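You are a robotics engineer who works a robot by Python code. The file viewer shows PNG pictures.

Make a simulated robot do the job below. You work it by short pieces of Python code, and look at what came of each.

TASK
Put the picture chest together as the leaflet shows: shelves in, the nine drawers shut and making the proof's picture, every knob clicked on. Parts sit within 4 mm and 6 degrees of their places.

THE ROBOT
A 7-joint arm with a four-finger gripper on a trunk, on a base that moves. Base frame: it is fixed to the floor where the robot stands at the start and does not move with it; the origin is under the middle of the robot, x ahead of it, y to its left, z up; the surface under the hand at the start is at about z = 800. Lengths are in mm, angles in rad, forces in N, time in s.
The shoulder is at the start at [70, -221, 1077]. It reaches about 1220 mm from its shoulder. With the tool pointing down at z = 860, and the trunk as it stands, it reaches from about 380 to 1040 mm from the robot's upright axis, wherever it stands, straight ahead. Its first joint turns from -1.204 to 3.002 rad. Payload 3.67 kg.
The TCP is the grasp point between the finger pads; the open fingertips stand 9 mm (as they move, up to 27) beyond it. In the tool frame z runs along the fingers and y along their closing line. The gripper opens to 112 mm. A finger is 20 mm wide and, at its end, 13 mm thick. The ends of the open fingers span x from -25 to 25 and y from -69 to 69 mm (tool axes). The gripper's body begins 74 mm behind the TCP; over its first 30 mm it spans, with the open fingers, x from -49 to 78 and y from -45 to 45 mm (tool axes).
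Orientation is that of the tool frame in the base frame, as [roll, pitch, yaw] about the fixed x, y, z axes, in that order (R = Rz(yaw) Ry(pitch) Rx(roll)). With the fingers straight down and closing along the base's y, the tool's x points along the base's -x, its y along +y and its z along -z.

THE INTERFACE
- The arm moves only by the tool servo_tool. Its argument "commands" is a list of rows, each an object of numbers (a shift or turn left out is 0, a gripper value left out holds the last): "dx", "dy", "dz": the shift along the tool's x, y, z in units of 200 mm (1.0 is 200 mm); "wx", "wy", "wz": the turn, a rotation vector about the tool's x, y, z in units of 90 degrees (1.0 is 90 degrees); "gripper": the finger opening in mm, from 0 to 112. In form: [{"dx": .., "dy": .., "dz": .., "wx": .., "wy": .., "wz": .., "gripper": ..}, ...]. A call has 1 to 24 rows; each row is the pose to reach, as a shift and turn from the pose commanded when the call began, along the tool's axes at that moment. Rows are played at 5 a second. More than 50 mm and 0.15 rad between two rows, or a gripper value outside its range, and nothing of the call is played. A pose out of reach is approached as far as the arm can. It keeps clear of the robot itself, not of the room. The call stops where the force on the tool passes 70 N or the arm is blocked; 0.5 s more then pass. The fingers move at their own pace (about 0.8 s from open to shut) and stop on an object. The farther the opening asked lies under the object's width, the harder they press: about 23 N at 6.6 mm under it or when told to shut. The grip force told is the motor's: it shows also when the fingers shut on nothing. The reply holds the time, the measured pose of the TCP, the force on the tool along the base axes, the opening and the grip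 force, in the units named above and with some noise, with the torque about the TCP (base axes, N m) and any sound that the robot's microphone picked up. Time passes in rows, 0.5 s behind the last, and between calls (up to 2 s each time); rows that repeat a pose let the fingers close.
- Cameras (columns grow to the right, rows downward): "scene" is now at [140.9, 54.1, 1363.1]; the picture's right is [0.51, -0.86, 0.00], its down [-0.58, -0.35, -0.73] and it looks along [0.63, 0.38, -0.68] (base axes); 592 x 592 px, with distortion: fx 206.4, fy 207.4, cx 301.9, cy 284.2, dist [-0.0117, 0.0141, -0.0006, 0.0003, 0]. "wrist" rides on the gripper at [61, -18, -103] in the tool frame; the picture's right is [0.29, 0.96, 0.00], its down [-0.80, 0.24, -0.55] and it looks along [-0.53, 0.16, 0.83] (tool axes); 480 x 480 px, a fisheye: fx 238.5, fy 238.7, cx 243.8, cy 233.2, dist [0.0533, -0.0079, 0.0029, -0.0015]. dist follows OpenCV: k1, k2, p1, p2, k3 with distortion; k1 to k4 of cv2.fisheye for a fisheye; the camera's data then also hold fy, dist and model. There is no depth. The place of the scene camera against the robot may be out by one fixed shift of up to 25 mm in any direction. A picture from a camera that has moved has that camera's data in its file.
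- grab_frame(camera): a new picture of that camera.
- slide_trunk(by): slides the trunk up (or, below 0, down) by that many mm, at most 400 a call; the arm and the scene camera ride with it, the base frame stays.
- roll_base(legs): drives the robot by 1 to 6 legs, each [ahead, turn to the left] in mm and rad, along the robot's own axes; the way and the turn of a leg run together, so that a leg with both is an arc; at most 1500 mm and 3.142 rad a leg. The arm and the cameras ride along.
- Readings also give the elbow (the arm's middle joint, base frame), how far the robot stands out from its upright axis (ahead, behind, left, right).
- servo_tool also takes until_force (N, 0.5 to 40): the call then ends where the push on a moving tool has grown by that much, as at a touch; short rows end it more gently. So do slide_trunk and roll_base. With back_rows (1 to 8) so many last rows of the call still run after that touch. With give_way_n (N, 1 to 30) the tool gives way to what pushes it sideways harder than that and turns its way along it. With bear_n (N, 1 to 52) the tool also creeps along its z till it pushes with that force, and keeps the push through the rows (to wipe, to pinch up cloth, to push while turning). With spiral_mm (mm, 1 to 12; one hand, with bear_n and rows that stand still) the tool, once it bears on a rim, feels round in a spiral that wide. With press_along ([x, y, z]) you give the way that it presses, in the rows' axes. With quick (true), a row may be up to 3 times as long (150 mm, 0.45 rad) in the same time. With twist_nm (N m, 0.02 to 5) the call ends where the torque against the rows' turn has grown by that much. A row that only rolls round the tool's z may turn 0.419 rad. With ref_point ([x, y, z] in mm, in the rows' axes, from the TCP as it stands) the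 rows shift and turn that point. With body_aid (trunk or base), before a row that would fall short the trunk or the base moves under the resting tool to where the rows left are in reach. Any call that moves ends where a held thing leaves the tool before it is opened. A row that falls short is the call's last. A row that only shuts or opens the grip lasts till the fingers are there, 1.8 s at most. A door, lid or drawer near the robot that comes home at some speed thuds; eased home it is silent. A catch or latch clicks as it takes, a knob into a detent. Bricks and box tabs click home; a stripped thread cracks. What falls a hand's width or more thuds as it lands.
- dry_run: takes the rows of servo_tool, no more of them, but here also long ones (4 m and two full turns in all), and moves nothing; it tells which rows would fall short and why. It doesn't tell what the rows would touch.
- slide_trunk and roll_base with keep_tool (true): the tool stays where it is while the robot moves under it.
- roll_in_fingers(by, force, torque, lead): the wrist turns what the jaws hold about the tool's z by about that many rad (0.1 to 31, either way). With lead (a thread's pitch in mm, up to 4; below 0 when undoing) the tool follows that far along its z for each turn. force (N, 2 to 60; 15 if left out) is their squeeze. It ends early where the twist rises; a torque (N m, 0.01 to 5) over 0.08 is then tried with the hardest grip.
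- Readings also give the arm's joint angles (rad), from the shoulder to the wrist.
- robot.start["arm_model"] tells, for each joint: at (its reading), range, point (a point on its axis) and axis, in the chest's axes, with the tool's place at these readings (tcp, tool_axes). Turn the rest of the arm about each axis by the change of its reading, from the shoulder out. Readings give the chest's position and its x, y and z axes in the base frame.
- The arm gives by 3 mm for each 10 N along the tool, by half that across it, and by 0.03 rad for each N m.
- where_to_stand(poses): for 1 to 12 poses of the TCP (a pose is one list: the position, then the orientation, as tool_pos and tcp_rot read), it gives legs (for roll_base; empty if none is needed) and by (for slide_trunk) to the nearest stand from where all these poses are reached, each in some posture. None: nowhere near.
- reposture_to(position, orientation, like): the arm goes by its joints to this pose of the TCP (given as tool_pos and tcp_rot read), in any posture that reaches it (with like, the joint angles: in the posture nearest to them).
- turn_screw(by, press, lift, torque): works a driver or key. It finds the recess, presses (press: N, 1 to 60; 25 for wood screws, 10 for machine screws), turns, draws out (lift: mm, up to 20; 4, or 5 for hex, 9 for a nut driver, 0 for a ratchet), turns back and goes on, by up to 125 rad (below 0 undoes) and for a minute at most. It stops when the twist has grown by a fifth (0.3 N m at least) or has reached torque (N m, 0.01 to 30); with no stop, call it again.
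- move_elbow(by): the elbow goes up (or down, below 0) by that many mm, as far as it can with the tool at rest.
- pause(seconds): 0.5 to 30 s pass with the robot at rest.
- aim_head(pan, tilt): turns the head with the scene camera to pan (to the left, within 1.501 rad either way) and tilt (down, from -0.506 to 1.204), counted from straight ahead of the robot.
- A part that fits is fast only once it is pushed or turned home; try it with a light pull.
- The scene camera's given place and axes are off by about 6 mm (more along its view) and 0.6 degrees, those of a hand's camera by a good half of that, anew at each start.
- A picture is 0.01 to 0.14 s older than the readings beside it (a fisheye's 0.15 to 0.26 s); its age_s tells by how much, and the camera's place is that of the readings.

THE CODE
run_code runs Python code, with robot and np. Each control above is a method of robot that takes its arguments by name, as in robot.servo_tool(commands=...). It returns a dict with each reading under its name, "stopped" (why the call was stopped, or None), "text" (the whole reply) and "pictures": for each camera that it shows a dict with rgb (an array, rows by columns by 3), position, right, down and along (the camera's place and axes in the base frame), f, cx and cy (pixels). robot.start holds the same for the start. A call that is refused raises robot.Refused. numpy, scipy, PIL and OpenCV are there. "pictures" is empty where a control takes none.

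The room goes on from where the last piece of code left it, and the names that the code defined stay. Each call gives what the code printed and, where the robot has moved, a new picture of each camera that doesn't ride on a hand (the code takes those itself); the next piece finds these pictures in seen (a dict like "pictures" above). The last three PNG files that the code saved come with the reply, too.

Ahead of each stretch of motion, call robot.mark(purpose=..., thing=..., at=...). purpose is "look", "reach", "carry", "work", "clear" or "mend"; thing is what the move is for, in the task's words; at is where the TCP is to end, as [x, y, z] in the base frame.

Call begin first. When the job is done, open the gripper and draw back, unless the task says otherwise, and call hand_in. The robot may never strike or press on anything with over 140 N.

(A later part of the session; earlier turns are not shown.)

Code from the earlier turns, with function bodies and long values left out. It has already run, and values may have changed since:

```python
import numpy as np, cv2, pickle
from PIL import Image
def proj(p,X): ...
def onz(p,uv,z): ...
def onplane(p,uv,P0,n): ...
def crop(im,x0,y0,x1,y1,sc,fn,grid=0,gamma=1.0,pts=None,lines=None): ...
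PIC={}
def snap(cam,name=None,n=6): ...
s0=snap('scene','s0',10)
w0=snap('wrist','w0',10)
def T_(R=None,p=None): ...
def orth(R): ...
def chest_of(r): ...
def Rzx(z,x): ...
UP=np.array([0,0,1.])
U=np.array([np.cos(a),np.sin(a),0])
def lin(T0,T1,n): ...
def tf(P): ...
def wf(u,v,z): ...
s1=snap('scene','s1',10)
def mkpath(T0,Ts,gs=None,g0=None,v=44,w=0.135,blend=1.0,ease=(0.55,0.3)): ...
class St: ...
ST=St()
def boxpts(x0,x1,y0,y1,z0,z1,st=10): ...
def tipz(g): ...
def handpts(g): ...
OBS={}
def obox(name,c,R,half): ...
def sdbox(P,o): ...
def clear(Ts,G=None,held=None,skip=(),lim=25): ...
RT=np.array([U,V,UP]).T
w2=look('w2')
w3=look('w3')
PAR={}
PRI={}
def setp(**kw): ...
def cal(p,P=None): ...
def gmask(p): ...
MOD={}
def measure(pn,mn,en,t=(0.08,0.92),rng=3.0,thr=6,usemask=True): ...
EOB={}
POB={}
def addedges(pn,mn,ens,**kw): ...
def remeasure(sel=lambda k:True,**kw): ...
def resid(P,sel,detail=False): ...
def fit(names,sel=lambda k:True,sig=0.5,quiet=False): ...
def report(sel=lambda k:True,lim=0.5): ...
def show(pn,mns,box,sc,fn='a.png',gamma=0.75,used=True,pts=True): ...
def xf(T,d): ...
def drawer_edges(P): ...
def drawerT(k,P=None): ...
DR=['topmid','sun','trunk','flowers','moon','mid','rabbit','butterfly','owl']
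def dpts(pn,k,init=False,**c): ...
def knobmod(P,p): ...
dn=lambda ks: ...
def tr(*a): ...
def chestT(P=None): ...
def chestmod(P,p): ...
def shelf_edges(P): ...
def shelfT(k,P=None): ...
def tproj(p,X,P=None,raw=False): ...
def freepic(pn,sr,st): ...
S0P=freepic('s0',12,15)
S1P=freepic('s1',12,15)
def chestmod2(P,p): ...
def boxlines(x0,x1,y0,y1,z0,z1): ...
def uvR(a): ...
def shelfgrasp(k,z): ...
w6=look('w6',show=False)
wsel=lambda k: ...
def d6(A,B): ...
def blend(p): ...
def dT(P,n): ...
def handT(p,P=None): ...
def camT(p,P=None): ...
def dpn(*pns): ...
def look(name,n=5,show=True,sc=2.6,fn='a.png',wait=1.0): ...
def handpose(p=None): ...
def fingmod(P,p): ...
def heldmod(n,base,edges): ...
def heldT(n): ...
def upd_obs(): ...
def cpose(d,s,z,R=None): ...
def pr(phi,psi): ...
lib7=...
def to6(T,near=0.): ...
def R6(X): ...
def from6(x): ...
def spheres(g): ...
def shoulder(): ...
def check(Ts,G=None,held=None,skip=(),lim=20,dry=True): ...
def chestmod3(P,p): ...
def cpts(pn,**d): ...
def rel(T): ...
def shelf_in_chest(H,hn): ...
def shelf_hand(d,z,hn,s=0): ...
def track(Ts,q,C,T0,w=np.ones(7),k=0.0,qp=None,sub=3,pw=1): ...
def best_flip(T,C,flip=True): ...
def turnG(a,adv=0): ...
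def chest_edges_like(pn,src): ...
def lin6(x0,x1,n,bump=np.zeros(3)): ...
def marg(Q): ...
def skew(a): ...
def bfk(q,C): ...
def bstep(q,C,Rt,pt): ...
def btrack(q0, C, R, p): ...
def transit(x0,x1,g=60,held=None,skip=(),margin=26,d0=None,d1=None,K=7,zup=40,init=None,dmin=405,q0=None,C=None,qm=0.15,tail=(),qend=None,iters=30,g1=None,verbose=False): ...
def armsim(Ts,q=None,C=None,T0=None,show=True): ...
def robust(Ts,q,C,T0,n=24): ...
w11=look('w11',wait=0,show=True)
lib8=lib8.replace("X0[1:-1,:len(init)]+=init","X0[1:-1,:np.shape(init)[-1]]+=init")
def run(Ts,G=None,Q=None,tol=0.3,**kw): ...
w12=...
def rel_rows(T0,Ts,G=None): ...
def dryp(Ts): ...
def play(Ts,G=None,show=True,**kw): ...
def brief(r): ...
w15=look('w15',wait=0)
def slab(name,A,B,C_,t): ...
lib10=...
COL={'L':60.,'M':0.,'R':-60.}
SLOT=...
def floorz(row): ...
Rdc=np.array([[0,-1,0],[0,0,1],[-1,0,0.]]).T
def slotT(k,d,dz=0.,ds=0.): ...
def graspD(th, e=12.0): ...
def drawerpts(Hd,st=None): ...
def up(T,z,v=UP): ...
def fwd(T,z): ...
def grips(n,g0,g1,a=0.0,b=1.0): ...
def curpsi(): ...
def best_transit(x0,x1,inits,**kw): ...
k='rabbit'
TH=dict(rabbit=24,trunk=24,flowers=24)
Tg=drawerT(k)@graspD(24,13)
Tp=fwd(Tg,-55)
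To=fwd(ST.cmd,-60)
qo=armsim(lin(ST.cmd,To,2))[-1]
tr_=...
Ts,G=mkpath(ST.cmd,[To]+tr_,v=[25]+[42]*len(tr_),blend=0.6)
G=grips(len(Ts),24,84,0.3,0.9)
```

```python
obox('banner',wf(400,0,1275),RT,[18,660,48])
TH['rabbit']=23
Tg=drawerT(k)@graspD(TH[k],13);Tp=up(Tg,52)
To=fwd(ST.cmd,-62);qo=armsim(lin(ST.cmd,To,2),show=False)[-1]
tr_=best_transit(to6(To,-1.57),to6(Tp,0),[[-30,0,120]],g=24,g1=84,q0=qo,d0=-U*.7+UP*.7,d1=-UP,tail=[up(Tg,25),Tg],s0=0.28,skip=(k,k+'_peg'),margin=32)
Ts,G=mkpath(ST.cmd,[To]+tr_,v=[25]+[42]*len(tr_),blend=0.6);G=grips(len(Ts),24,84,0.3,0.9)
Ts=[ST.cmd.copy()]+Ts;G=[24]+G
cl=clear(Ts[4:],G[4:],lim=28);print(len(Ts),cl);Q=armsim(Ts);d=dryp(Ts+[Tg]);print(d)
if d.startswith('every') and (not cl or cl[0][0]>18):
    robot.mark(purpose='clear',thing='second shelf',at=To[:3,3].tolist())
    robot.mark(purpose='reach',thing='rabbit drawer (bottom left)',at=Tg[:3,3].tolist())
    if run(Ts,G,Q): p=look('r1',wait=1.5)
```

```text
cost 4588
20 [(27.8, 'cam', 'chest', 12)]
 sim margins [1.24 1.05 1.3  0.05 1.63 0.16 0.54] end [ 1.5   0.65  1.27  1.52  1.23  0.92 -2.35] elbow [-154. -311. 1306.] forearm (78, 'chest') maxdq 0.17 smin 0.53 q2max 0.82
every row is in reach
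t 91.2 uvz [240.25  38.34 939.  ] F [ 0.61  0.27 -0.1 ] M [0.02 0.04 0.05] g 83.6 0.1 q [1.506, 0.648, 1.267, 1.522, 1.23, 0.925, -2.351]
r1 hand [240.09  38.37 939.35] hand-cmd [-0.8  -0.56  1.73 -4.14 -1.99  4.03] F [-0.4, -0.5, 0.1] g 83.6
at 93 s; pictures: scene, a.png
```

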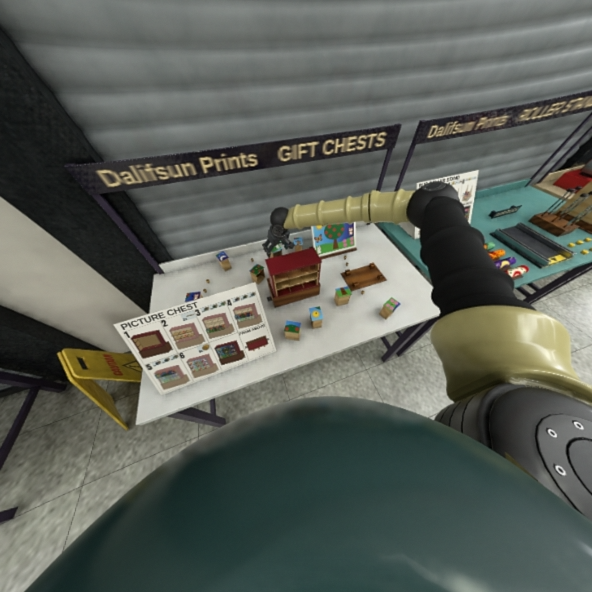

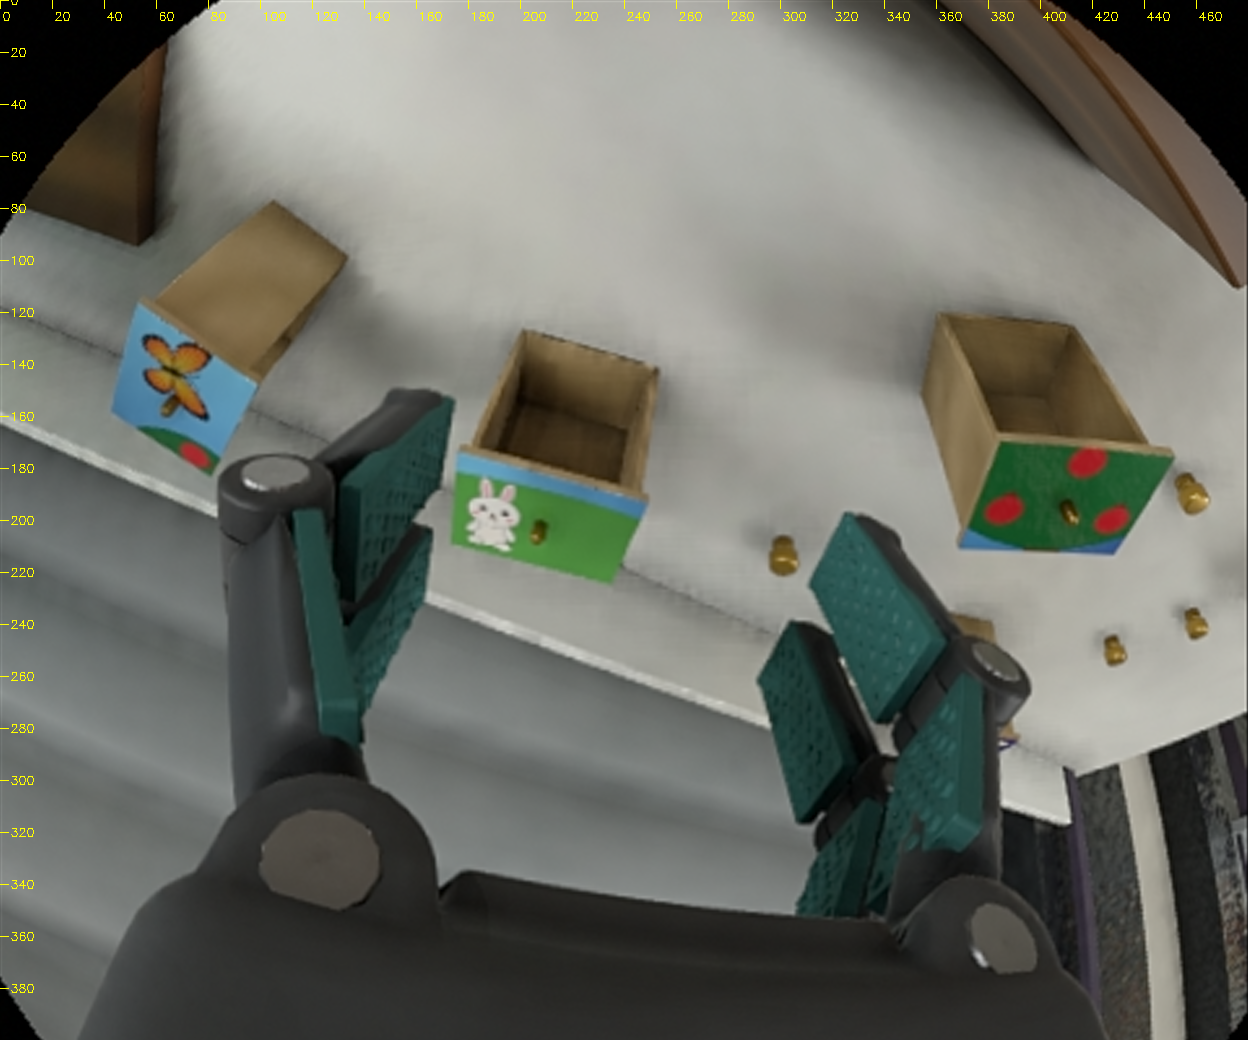

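```python
lib11=r'''
def auto_drawer(pn,mn,Td,rng=2.5,plate=True):
    p=PIC[pn];c=(np.linalg.inv(Td)@np.r_[cal(p)['position'],1])[:3];e=drawer_edges(PAR)
    w=PAR['dw']/2;h=PAR['dh']/2;b=PAR['bw']/2;y0=-h+PAR['bb'];y1=y0+PAR['bh']
    vis=dict(T=c[1]>y1,B=c[1]<y0,L=c[0]<-b,R=c[0]>b,K=False);L=[]
    for k in [k for k in EOB if k[:2]==(pn,mn)]:del EOB[k]
    for en,(f1,f2) in dict(eTL='TL',eTR='TR',eBL='BL',eBR='BR',top_b='TK',bot_b='BK',left_b='LK',right_b='RK').items():
        if vis[f1]==vis[f2]:continue
        A,B=map(np.array,e[en]);t=np.linspace(0.08,0.92,22);X=A+t[:,None]*(B-A);ok=np.ones(len(t),bool)
        for zz in(0,-PAR['pt']):
            s=(zz-X[:,2])/(c[2]-X[:,2]);Y=X+s[:,None]*(c-X);ok&=~((np.abs(Y[:,0])<w+2.5)&(np.abs(Y[:,1])<h+2.5))
        if ok.sum()>3:L.append((en,t[ok].min(),t[ok].max()))
    if plate:L+=['top','bot','left','right']
    addedges(pn,mn,L,rng=rng)
def fit_drawer(pn,k,rngs=(4,2.5,2),withpose=False):
    for rg in rngs:
        auto_drawer(pn,k,drawerT(k));remeasure(lambda x:x[:2]==(pn,k),rng=rg);fit(dn([k]),lambda x:x[:2]==(pn,k),quiet=rg!=rngs[-1])
def search_drawer(pn,k,du=14,da=8):
    # coarse search on the edge strength of the front's outline
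    p=PIC[pn];c=cal(p);im=cv2.GaussianBlur(p['rgb'],(0,0),1.3);gx=cv2.Sobel(im,cv2.CV_32F,1,0);gy=cv2.Sobel(im,cv2.CV_32F,0,1);m=gmask(p);e=drawer_edges(PAR)
    auto_drawer(pn,k,drawerT(k));ens=[(x[2],EOB[x]['kw'].get('t',(.08,.92))) for x in EOB if x[:2]==(pn,k)]
    X=np.concatenate([np.array(e[n][0])+np.linspace(*t,10)[:,None]*(np.array(e[n][1])-e[n][0]) for n,t in ens]);D=np.concatenate([np.tile((np.array(e[n][1])-e[n][0])*.01,(10,1)) for n,t in ens]);best=(-1,)
    for a in np.arange(-da,da+.1,2):
        for u_ in np.arange(-du,du+.1,1.5):
            for v_ in np.arange(-du,du+.1,1.5):
                P=dict(PAR);P[k+'_u']+=u_;P[k+'_v']+=v_;P[k+'_a']+=a;T=drawerT(k,P);Y=X@T[:3,:3].T+T[:3,3]
                uu=proj(c,np.r_[Y,Y+D@T[:3,:3].T]);u0=uu[:len(X)];d=uu[len(X):]-u0;d/=np.linalg.norm(d,axis=1)[:,None];i=np.clip(np.round(u0).astype(int),0,479)
                s=np.linalg.norm(-gx[i[:,1],i[:,0]]*d[:,1:]+gy[i[:,1],i[:,0]]*d[:,:1],axis=1)*~m[i[:,1],i[:,0]];s=np.minimum(s,120).sum()
                if s>best[0]:best=(s,u_,v_,a)
    PAR[k+'_u']+=best[1];PAR[k+'_v']+=best[2];PAR[k+'_a']+=best[3];print('search',k,best[1:])
'''
open('lib11.py','w').write(lib11);exec(lib11)
dpts('r1','rabbit',True,TL=(176,174),TR=(249,193.5),BL=(173.5,209),BR=(235,224.5))
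dpts('r1','mid',True,TL=(383.5,170),TR=(451.5,175.5),BL=(368.5,210.5),BR=(428.5,213.3))
dpts('r1','butterfly',True,BL=(52.5,117),TL=(99.5,147.5),BR=(43,158))
for kk in['rabbit','mid','butterfly']:
    for x in[x for x in POB if x[:2]==('r1',kk)]:del POB[x]
    fit_drawer('r1',kk)
report(lambda x:x[0]=='r1',0.4)
show('r1',['rabbit','mid','butterfly'],(30,60,470,240),3.4,'a.png',pts=False);show('r1',['rabbit'],(160,115,270,235),10,'b.png')
print('prev: mid 189.8 154.0 129.9; rabbit 244.4 39.8 104.4; butterfly 314 -94.3 -19.2')
```

```text
rabbit_u=301.14(0.13) rabbit_v=33.35(0.09) rabbit_a=103.96(0.36) | rms 0.20
mid_u=190.75(0.09) mid_v=153.98(0.12) mid_a=128.43(0.37) | rms 0.17
butterfly_u=315.92(0.15) butterfly_v=-94.95(0.14) butterfly_a=-17.35(0.42) | rms 0.10
    ('r1', 'rabbit', 'eTL') 26 mean -0.21 sd 0.53
    ('r1', 'rabbit', 'eTR') 27 mean 0.30 sd 0.31
    ('r1', 'rabbit', 'bot') 35 mean -0.23 sd 1.07
    ('r1', 'mid', 'eTR') 30 mean 0.13 sd 0.52
    ('r1', 'mid', 'top_b') 29 mean -0.19 sd 0.63
    ('r1', 'mid', 'left') 24 mean -0.11 sd 0.59
prev: mid 189.8 154.0 129.9; rabbit 244.4 39.8 104.4; butterfly 314 -94.3 -19.2
at 93 s; pictures: a.png, b.png
```

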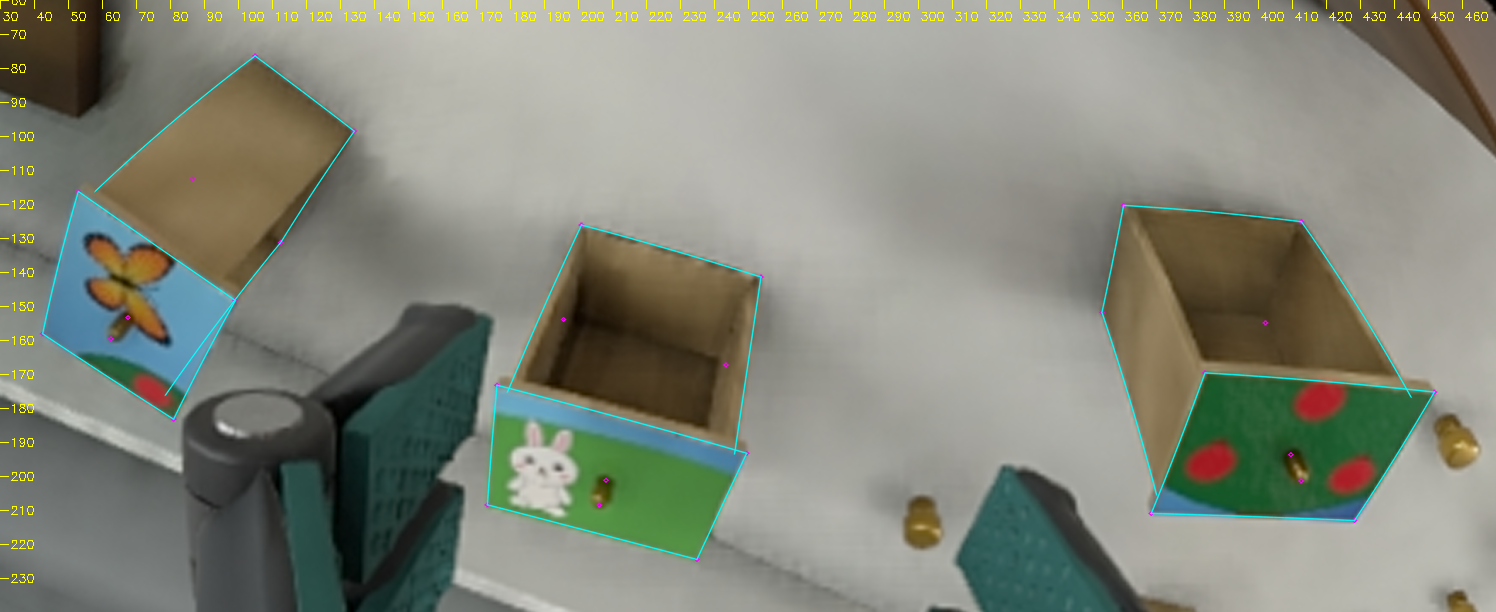

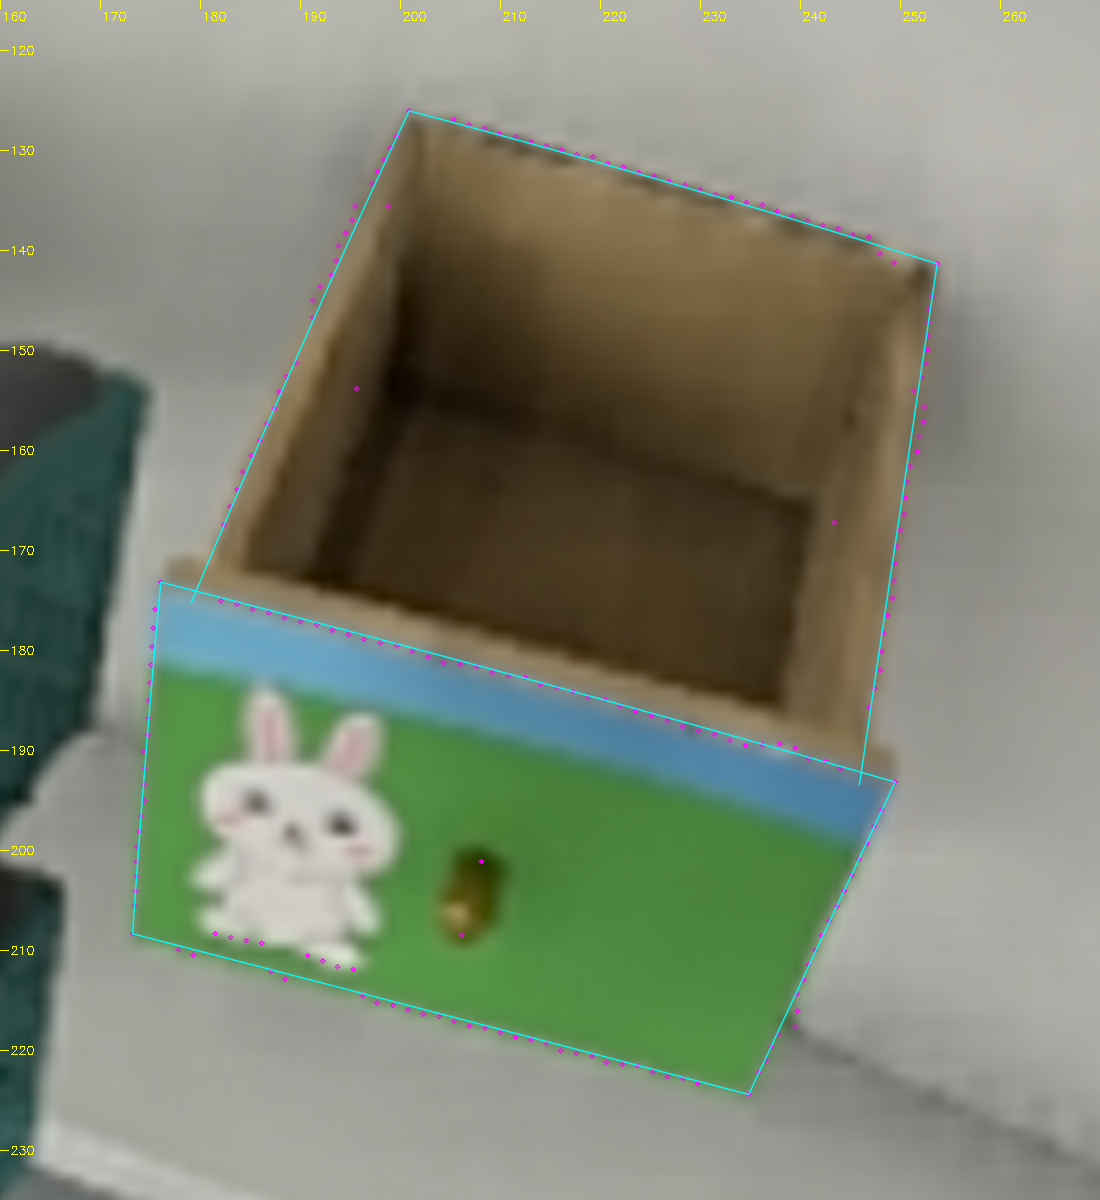

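```python
s2=snap('scene','s2',6);s2['dp']='s1'
def dl(p,k):
    c=cal(p);e=MOD[k](PAR,p);return [proj(c,np.array(e[n])) for n in['top','bot','left','right','eTL','eTR']]
a=crop(w0['rgb'],175,230,285,330,6,None,10,0.75,None,dl(w0,'rabbit')+dl(w0,'mid')+dl(w0,'butterfly'))
b=crop(s1['rgb'],270,225,345,285,10,None,10,0.75,None,dl(s1,'rabbit')+dl(s1,'mid')+dl(s1,'butterfly'))
Image.fromarray(np.hstack([a,b])).save('a.png')
crop(s2['rgb'],235,200,325,290,10,'b.png',10,0.75,None,dl(s2,'rabbit')+dl(s2,'mid')+dl(s2,'butterfly'))
```

```text
at 93 s; pictures: a.png, b.png
```

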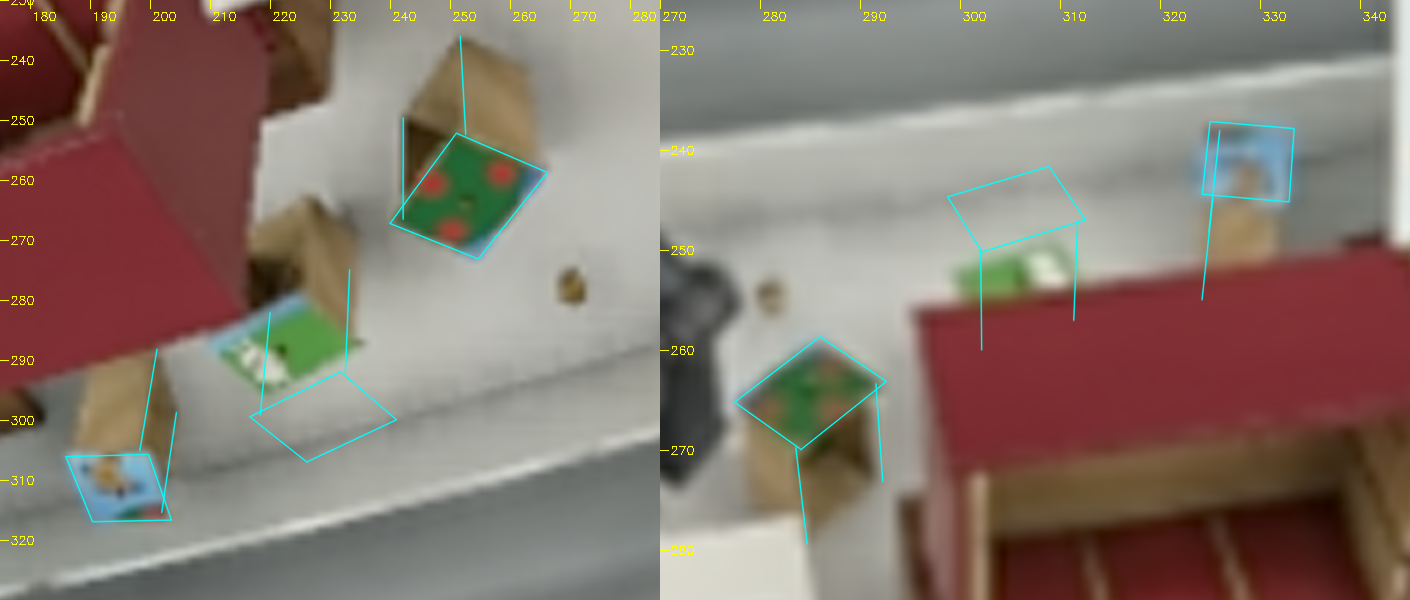

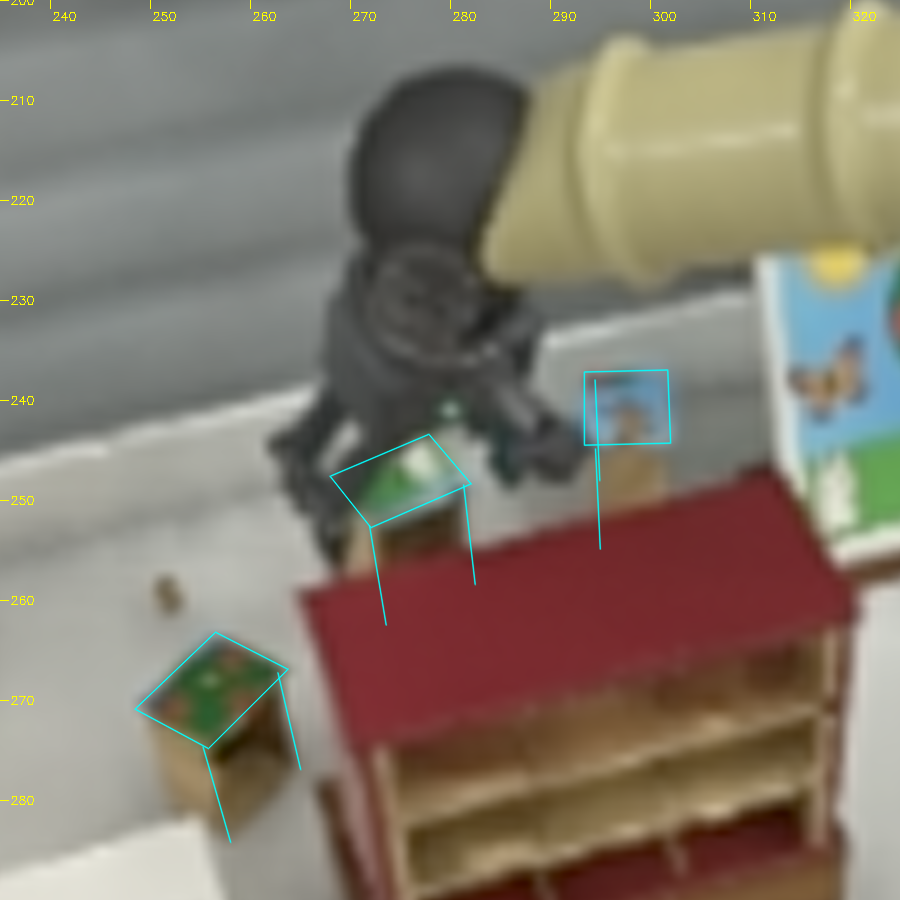

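```python
upd_obs();ST.cmd=handT(PIC['r1']);ST.psi=np.radians(-14)
TH['rabbit']=24
Tg=drawerT(k)@graspD(TH[k],13)
Ts,G=mkpath(ST.cmd,[up(Tg,36),Tg],v=[24,14],blend=0.8)
print(len(Ts),clear(Ts,[84]*len(Ts),lim=20));Q=armsim(Ts)
robot.mark(purpose='reach',thing='rabbit drawer (bottom left)',at=Tg[:3,3].tolist())
r=play(Ts);p=look('r2',wait=0.5,show=False)
old=[PAR[x] for x in dn([k])];fit_drawer('r2',k);print(np.array([PAR[x] for x in dn([k])])-old, d6(handT(p),drawerT(k)@graspD(TH[k],13)))
show('r2',[k],(130,90,370,320),5.5,'a.png',pts=False)
```

```text
7 [(12.0, 'tips', 'rabbit', 6)]
 sim margins [1.46 0.96 1.28 0.99 1.58 1.08 0.54] end [ 1.43  0.56  1.28  1.3   1.27  0.84 -2.46] elbow [-134. -272. 1270.] forearm (54, 'chest') maxdq 0.07 smin 0.47 q2max 0.65
t 94.4 uvz [298.13  33.39 884.6 ] F [-0.84 -0.08 -0.6 ] M [ 0.   -0.04 -0.01] g 83.6 0.0 q [1.424, 0.553, 1.276, 1.288, 1.272, 0.833, -2.463]
r2 hand [298.21  33.27 884.67] hand-cmd [ 0.65  0.81 -0.79  0.93 -0.28 -2.21] F [0.2, 0.2, 0.3] g 83.6
rabbit_u=301.28(0.08) rabbit_v=33.59(0.06) rabbit_a=104.59(0.24) | rms 0.27
[0.14 0.24 0.63] [-0.5  -0.61  0.79 -0.93  0.28 13.13]
at 95 s; pictures: scene, a.png
```

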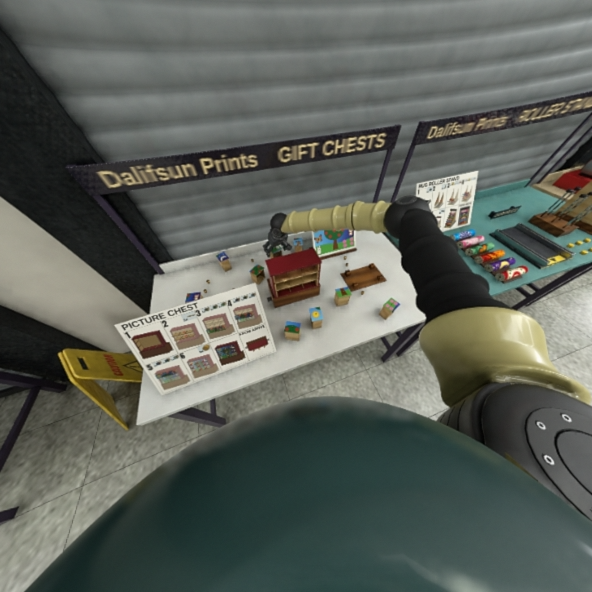

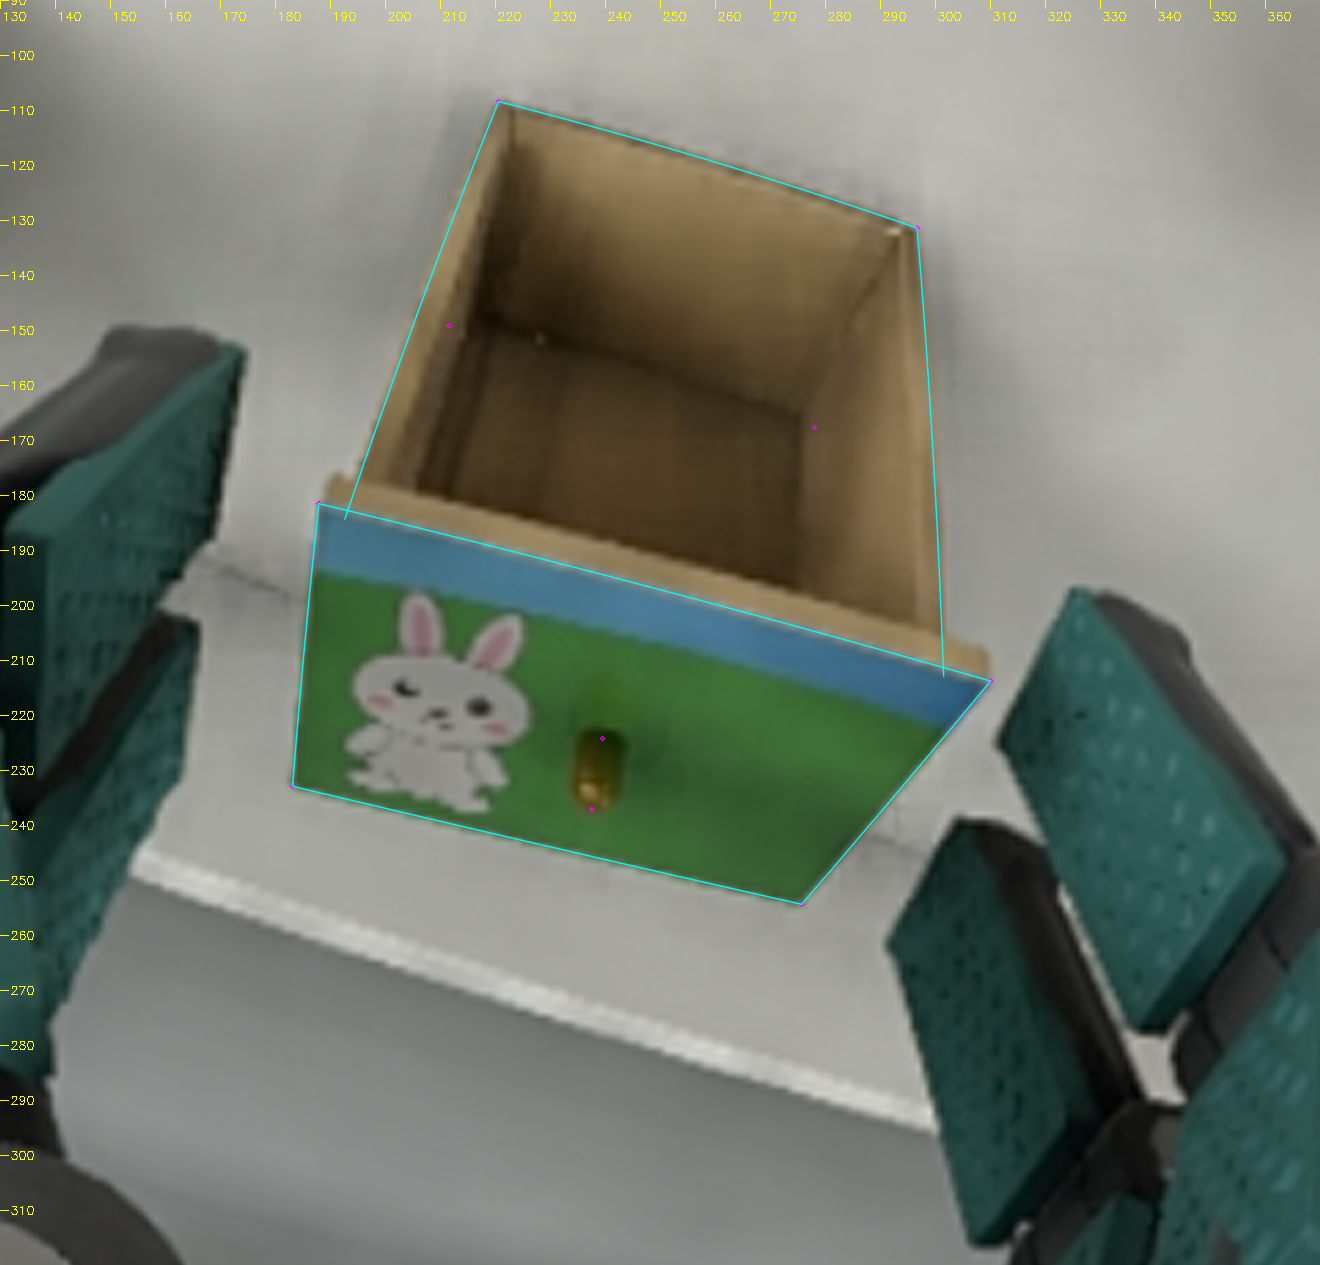

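```python
robot.mark(purpose='reach',thing='rabbit drawer (bottom left)',at=Tg[:3,3].tolist())
r=play([ST.cmd.copy()],[48]);p=look('r3',wait=0.5,show=False)
setp(bwr=PAR['bw']-0.5,bw=56.0)
def drawer_edges(P):
    w=P['dw']/2;h=P['dh']/2;d=P['dd'];t=P['pt'];b=P['bw']/2;br=P['bwr']/2;y0=-h+P['bb'];y1=y0+P['bh']
    c=dict(TL=(-w,h),TR=(w,h),BL=(-w,-h),BR=(w,-h));e={}
    for k,v in c.items():e[k]=[*v,0]
    for k,(a,bb) in dict(top=('TL','TR'),bot=('BL','BR'),left=('BL','TL'),right=('BR','TR')).items():
        e[k]=([*c[a],0],[*c[bb],0]);e[k+'_p']=([*c[a],-t],[*c[bb],-t])
    cb=dict(TL=(-b,y1),TR=(b,y1),BL=(-b,y0),BR=(b,y0));cr=dict(TL=(-br,y1),TR=(br,y1),BL=(-br,y0),BR=(br,y0))
    for k,v in cb.items():e['e'+k]=([*v,-t],[*v,-d+12]);e['b'+k]=[*cr[k],-d]
    for k,(a,bb) in dict(top=('TL','TR'),bot=('BL','BR'),left=('BL','TL'),right=('BR','TR')).items():e[k+'_b']=([*cr[a],-d],[*cr[bb],-d])
    e['peg0']=[0,P['pb'],0];e['peg1']=[0,P['pb'],P['pl']]
    return e
def hold_drawer(pn,k,base):
    hn='h_'+k;names=heldmod(hn,base,drawer_edges)
    for s,v in dict(rx=25,ry=25,rz=15,tx=1.0,ty=1.5,tz=1.5).items():PRI[hn+s]=(0,v)
    for rg in(3.5,2.5,2):
        auto_drawer(pn,hn,handT(PIC[pn])@heldT(hn));remeasure(lambda x:x[:2]==(pn,hn),rng=rg);fit(names,lambda x:x[:2]==(pn,hn),quiet=rg>2)
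    return hn
hn=hold_drawer('r3',k,np.linalg.inv(handT(PIC['r2']))@drawerT(k))
report(lambda x:x[0]=='r3',0.35);print(heldT(hn))
show('r3',[hn],(130,90,370,320),5.5,'a.png')
```

```text
t 95.4 uvz [298.37  33.06 884.4 ] F [ 0.11 -0.12  0.19] M [-0.03 -0.01 -0.01] g 58.4 22.6 q [1.424, 0.553, 1.276, 1.288, 1.272, 0.831, -2.464]
r3 hand [298.4   32.85 884.44] hand-cmd [ 0.84  0.39 -1.02  0.76 -0.36 -2.3 ] F [-0.2, -0.1, 1.0] g 58.4
h_rabbitrx=5.45(2.02) h_rabbitry=4.07(4.66) h_rabbitrz=-17.72(6.71) h_rabbittx=0.44(0.13) h_rabbitty=0.01(0.19) h_rabbittz=0.46(0.16) | rms 0.15
    ('r3', 'h_rabbit', 'eTL') 32 mean 0.28 sd 0.55
    ('r3', 'h_rabbit', 'eTR') 27 mean -0.37 sd 0.26
[[-0.    0.91 -0.41  0.09]
 [ 1.    0.    0.    0.  ]
 [ 0.01 -0.41 -0.91  7.67]
 [ 0.    0.    0.    1.  ]]
at 96 s; pictures: scene, a.png
```

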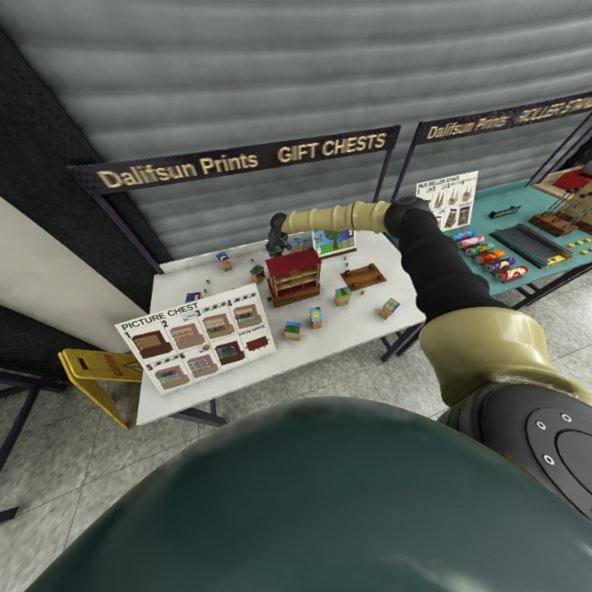

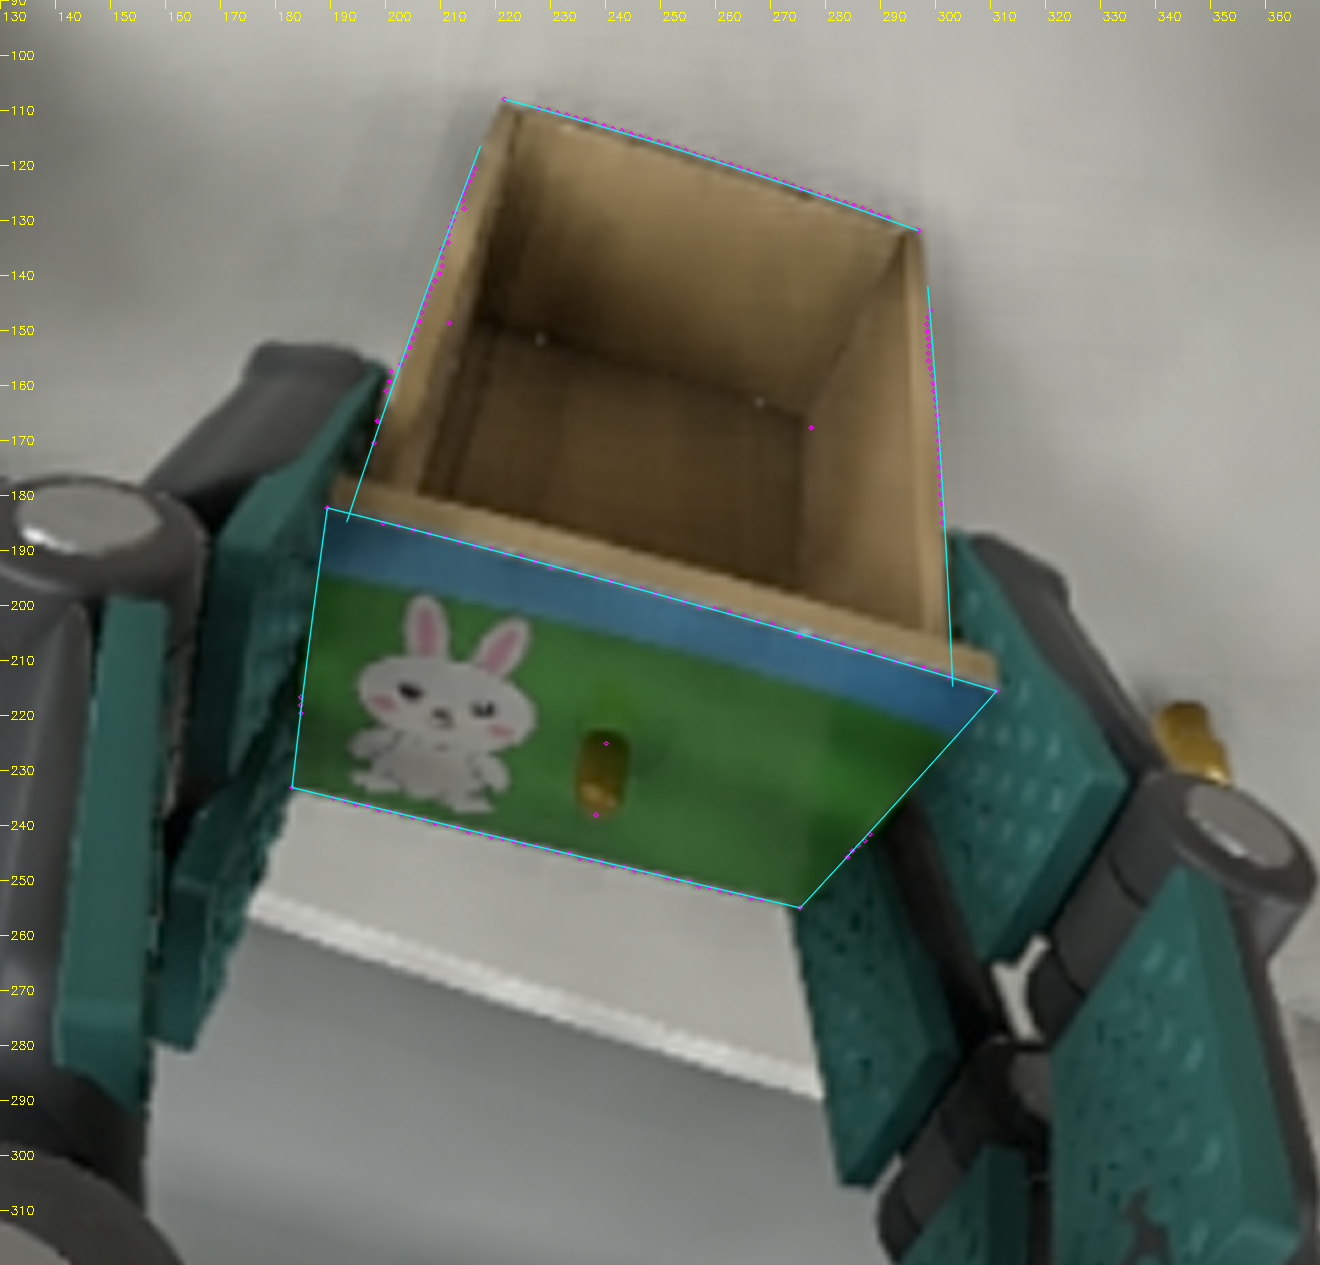

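```python
PAR['bw']=55.5;PAR['bwr']=54.8
def hand_for(k,d,dz=1.3,ds=0.): return slotT(k,d,dz,ds)@np.linalg.inv(heldT('h_'+k))
def plan_carry(k,psi0,inits,dpre=-96,dzpre=6,lift=30,margin=26,**kw):
    for n in(k,k+'_peg'):OBS.pop(n,None)
    Hd=heldT('h_'+k);T0=ST.cmd.copy();Tl=up(T0,lift);ql=armsim([Tl],show=False)[-1];Tpre=hand_for(k,dpre,dzpre)
    tr_=best_transit(to6(Tl,psi0),to6(Tpre,np.pi),inits,g=58,held=drawerpts(Hd,1),d0=UP,q0=ql,tail=[hand_for(k,-60),hand_for(k,-20)],s0=0.28,margin=margin,**kw)
    Ts,G=mkpath(T0,[Tl]+tr_,v=[20]+[42]*len(tr_),blend=0.6,ease=(0.5,0.25))
    cl=clear(Ts[2:-1],[58]*len(Ts),drawerpts(Hd),lim=22);print(len(Ts),cl);Q=armsim(Ts);print(' robust',robust(Ts,np.array(ST.r['joint angles']),chest_of(ST.r),ST.cmd));d=dryp(Ts+[hand_for(k,-20)]);print(' ',d)
    print(' path',[tf(t[:3,3]).round().tolist() for t in Ts[2::4]])
    return Ts,Q
Ts,Q=plan_carry(k,np.radians(-14),[[-30,0,150],[0,-150,80],[-40,-60,130,0,0,.5]])
```

```text
cost 14566
31 [(15.0, 'held', 'chest', 20), (17.3, 'cam', 'leaflet', 12), (17.6, 'cam', 'chest', 4), (18.8, 'tips', 'topmid', 27), (21.1, 'cam', 'leafprop', 12)]
 sim margins [1.43 0.96 0.86 0.05 1.59 0.15 0.54] end [ 0.57  0.87  1.71  2.35 -0.47  1.45  1.53] elbow [-385. -402. 1045.] forearm (54, 'chest') maxdq 0.23 smin 0.47 q2max 0.87
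 robust (np.float64(0.03), array([1.41, 0.93, 0.82, 0.02, 1.56, 0.11, 0.51]))
  every row is in reach
 path [[283.0, 37.0, 953.0], [211.0, 55.0, 1045.0], [132.0, 72.0, 1096.0], [46.0, 86.0, 1118.0], [-41.0, 97.0, 1110.0], [-106.0, 96.0, 1061.0], [-122.0, 83.0, 979.0], [-103.0, 71.0, 916.0]]
at 96 s; pictures: scene
```

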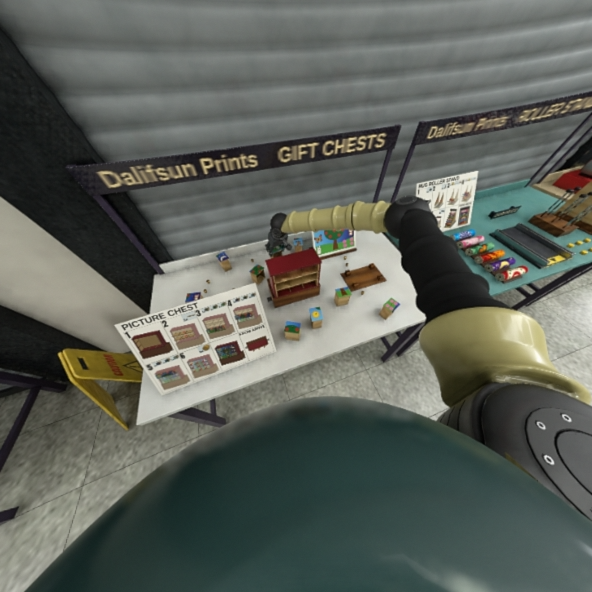

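```python
lib8=lib8.replace("np.sqrt(pen+1e-9)*1.5","np.sqrt(pen+1e-9)*pw_").replace("    tl=np.array(","    tt=np.linspace(0,1,N);pw_=2.5;mg=(margin*np.clip(0.45+np.minimum(tt,1-tt)*5,0,1))[:,None]*np.ones(S.shape[1]+6)\n    tl=np.array(").replace("pen[:,m]+=np.maximum(margin-d,0)**2","pen[:,m]+=np.maximum(mg[m]-d,0)**2").replace("(62,-17,-108,27)","(62,-17,-108,32)")
open('lib8.py','w').write(lib8);exec(lib8)
lib7=lib7.replace("(62,-17,-108,27)","(62,-17,-108,33)");open('lib7.py','w').write(lib7)
exec(lib7[lib7.index('def spheres'):lib7.index('def shoulder')])
Ts,Q=plan_carry(k,np.radians(-14),[[-30,0,150],[0,-150,80],[-40,-60,130,0,0,.5]],margin=34)
```

```text
cost 13893
32 [(16.6, 'held', 'chest', 28), (18.9, 'tips', 'topmid', 28)]
 sim margins [1.42 0.96 0.82 0.05 1.59 0.35 0.54] end [ 0.53  0.86  1.75  2.35 -0.48  1.44  1.51] elbow [-394. -401. 1037.] forearm (54, 'chest') maxdq 0.21 smin 0.47 q2max 0.87
 robust (np.float64(0.03), array([1.4 , 0.93, 0.78, 0.01, 1.56, 0.28, 0.5 ]))
  every row is in reach
 path [[286.0, 34.0, 954.0], [217.0, 45.0, 1061.0], [138.0, 55.0, 1108.0], [50.0, 65.0, 1121.0], [-40.0, 74.0, 1110.0], [-112.0, 79.0, 1069.0], [-128.0, 76.0, 998.0], [-105.0, 72.0, 921.0]]
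at 96 s; pictures: scene
```

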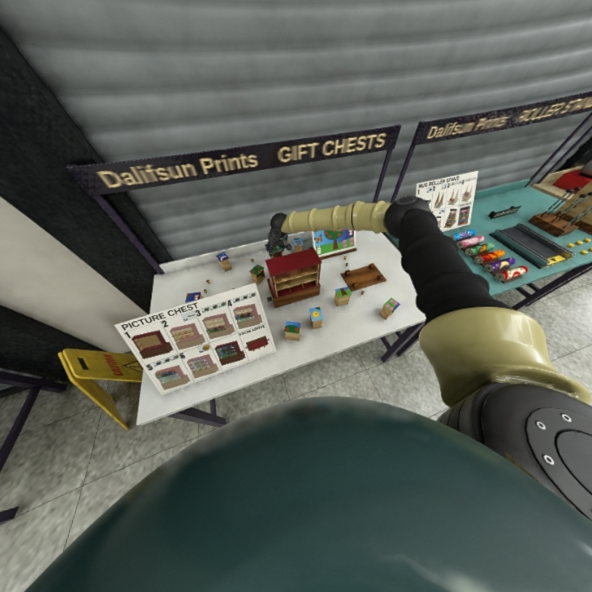

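```python
robot.mark(purpose='carry',thing='rabbit drawer (bottom left)',at=Ts[-1][:3,3].tolist())
if run(Ts,None,Q): p=look('r4',wait=1.5);ST.psi=np.pi
```

```text
t 104.6 uvz [-101.73   72.32  915.  ] F [ 0.35 -0.68 -1.  ] M [-0.01  0.01 -0.02] g 58.4 22.3 q [0.532, 0.859, 1.754, 2.344, -0.48, 1.442, 1.508]
r4 hand [-103.13   71.86  915.37] hand-cmd [-0.06  0.61 -0.72  0.34 -2.86 -1.82] F [1.3, -0.4, -1.0] g 58.4
at 106 s; pictures: scene, a.png
```

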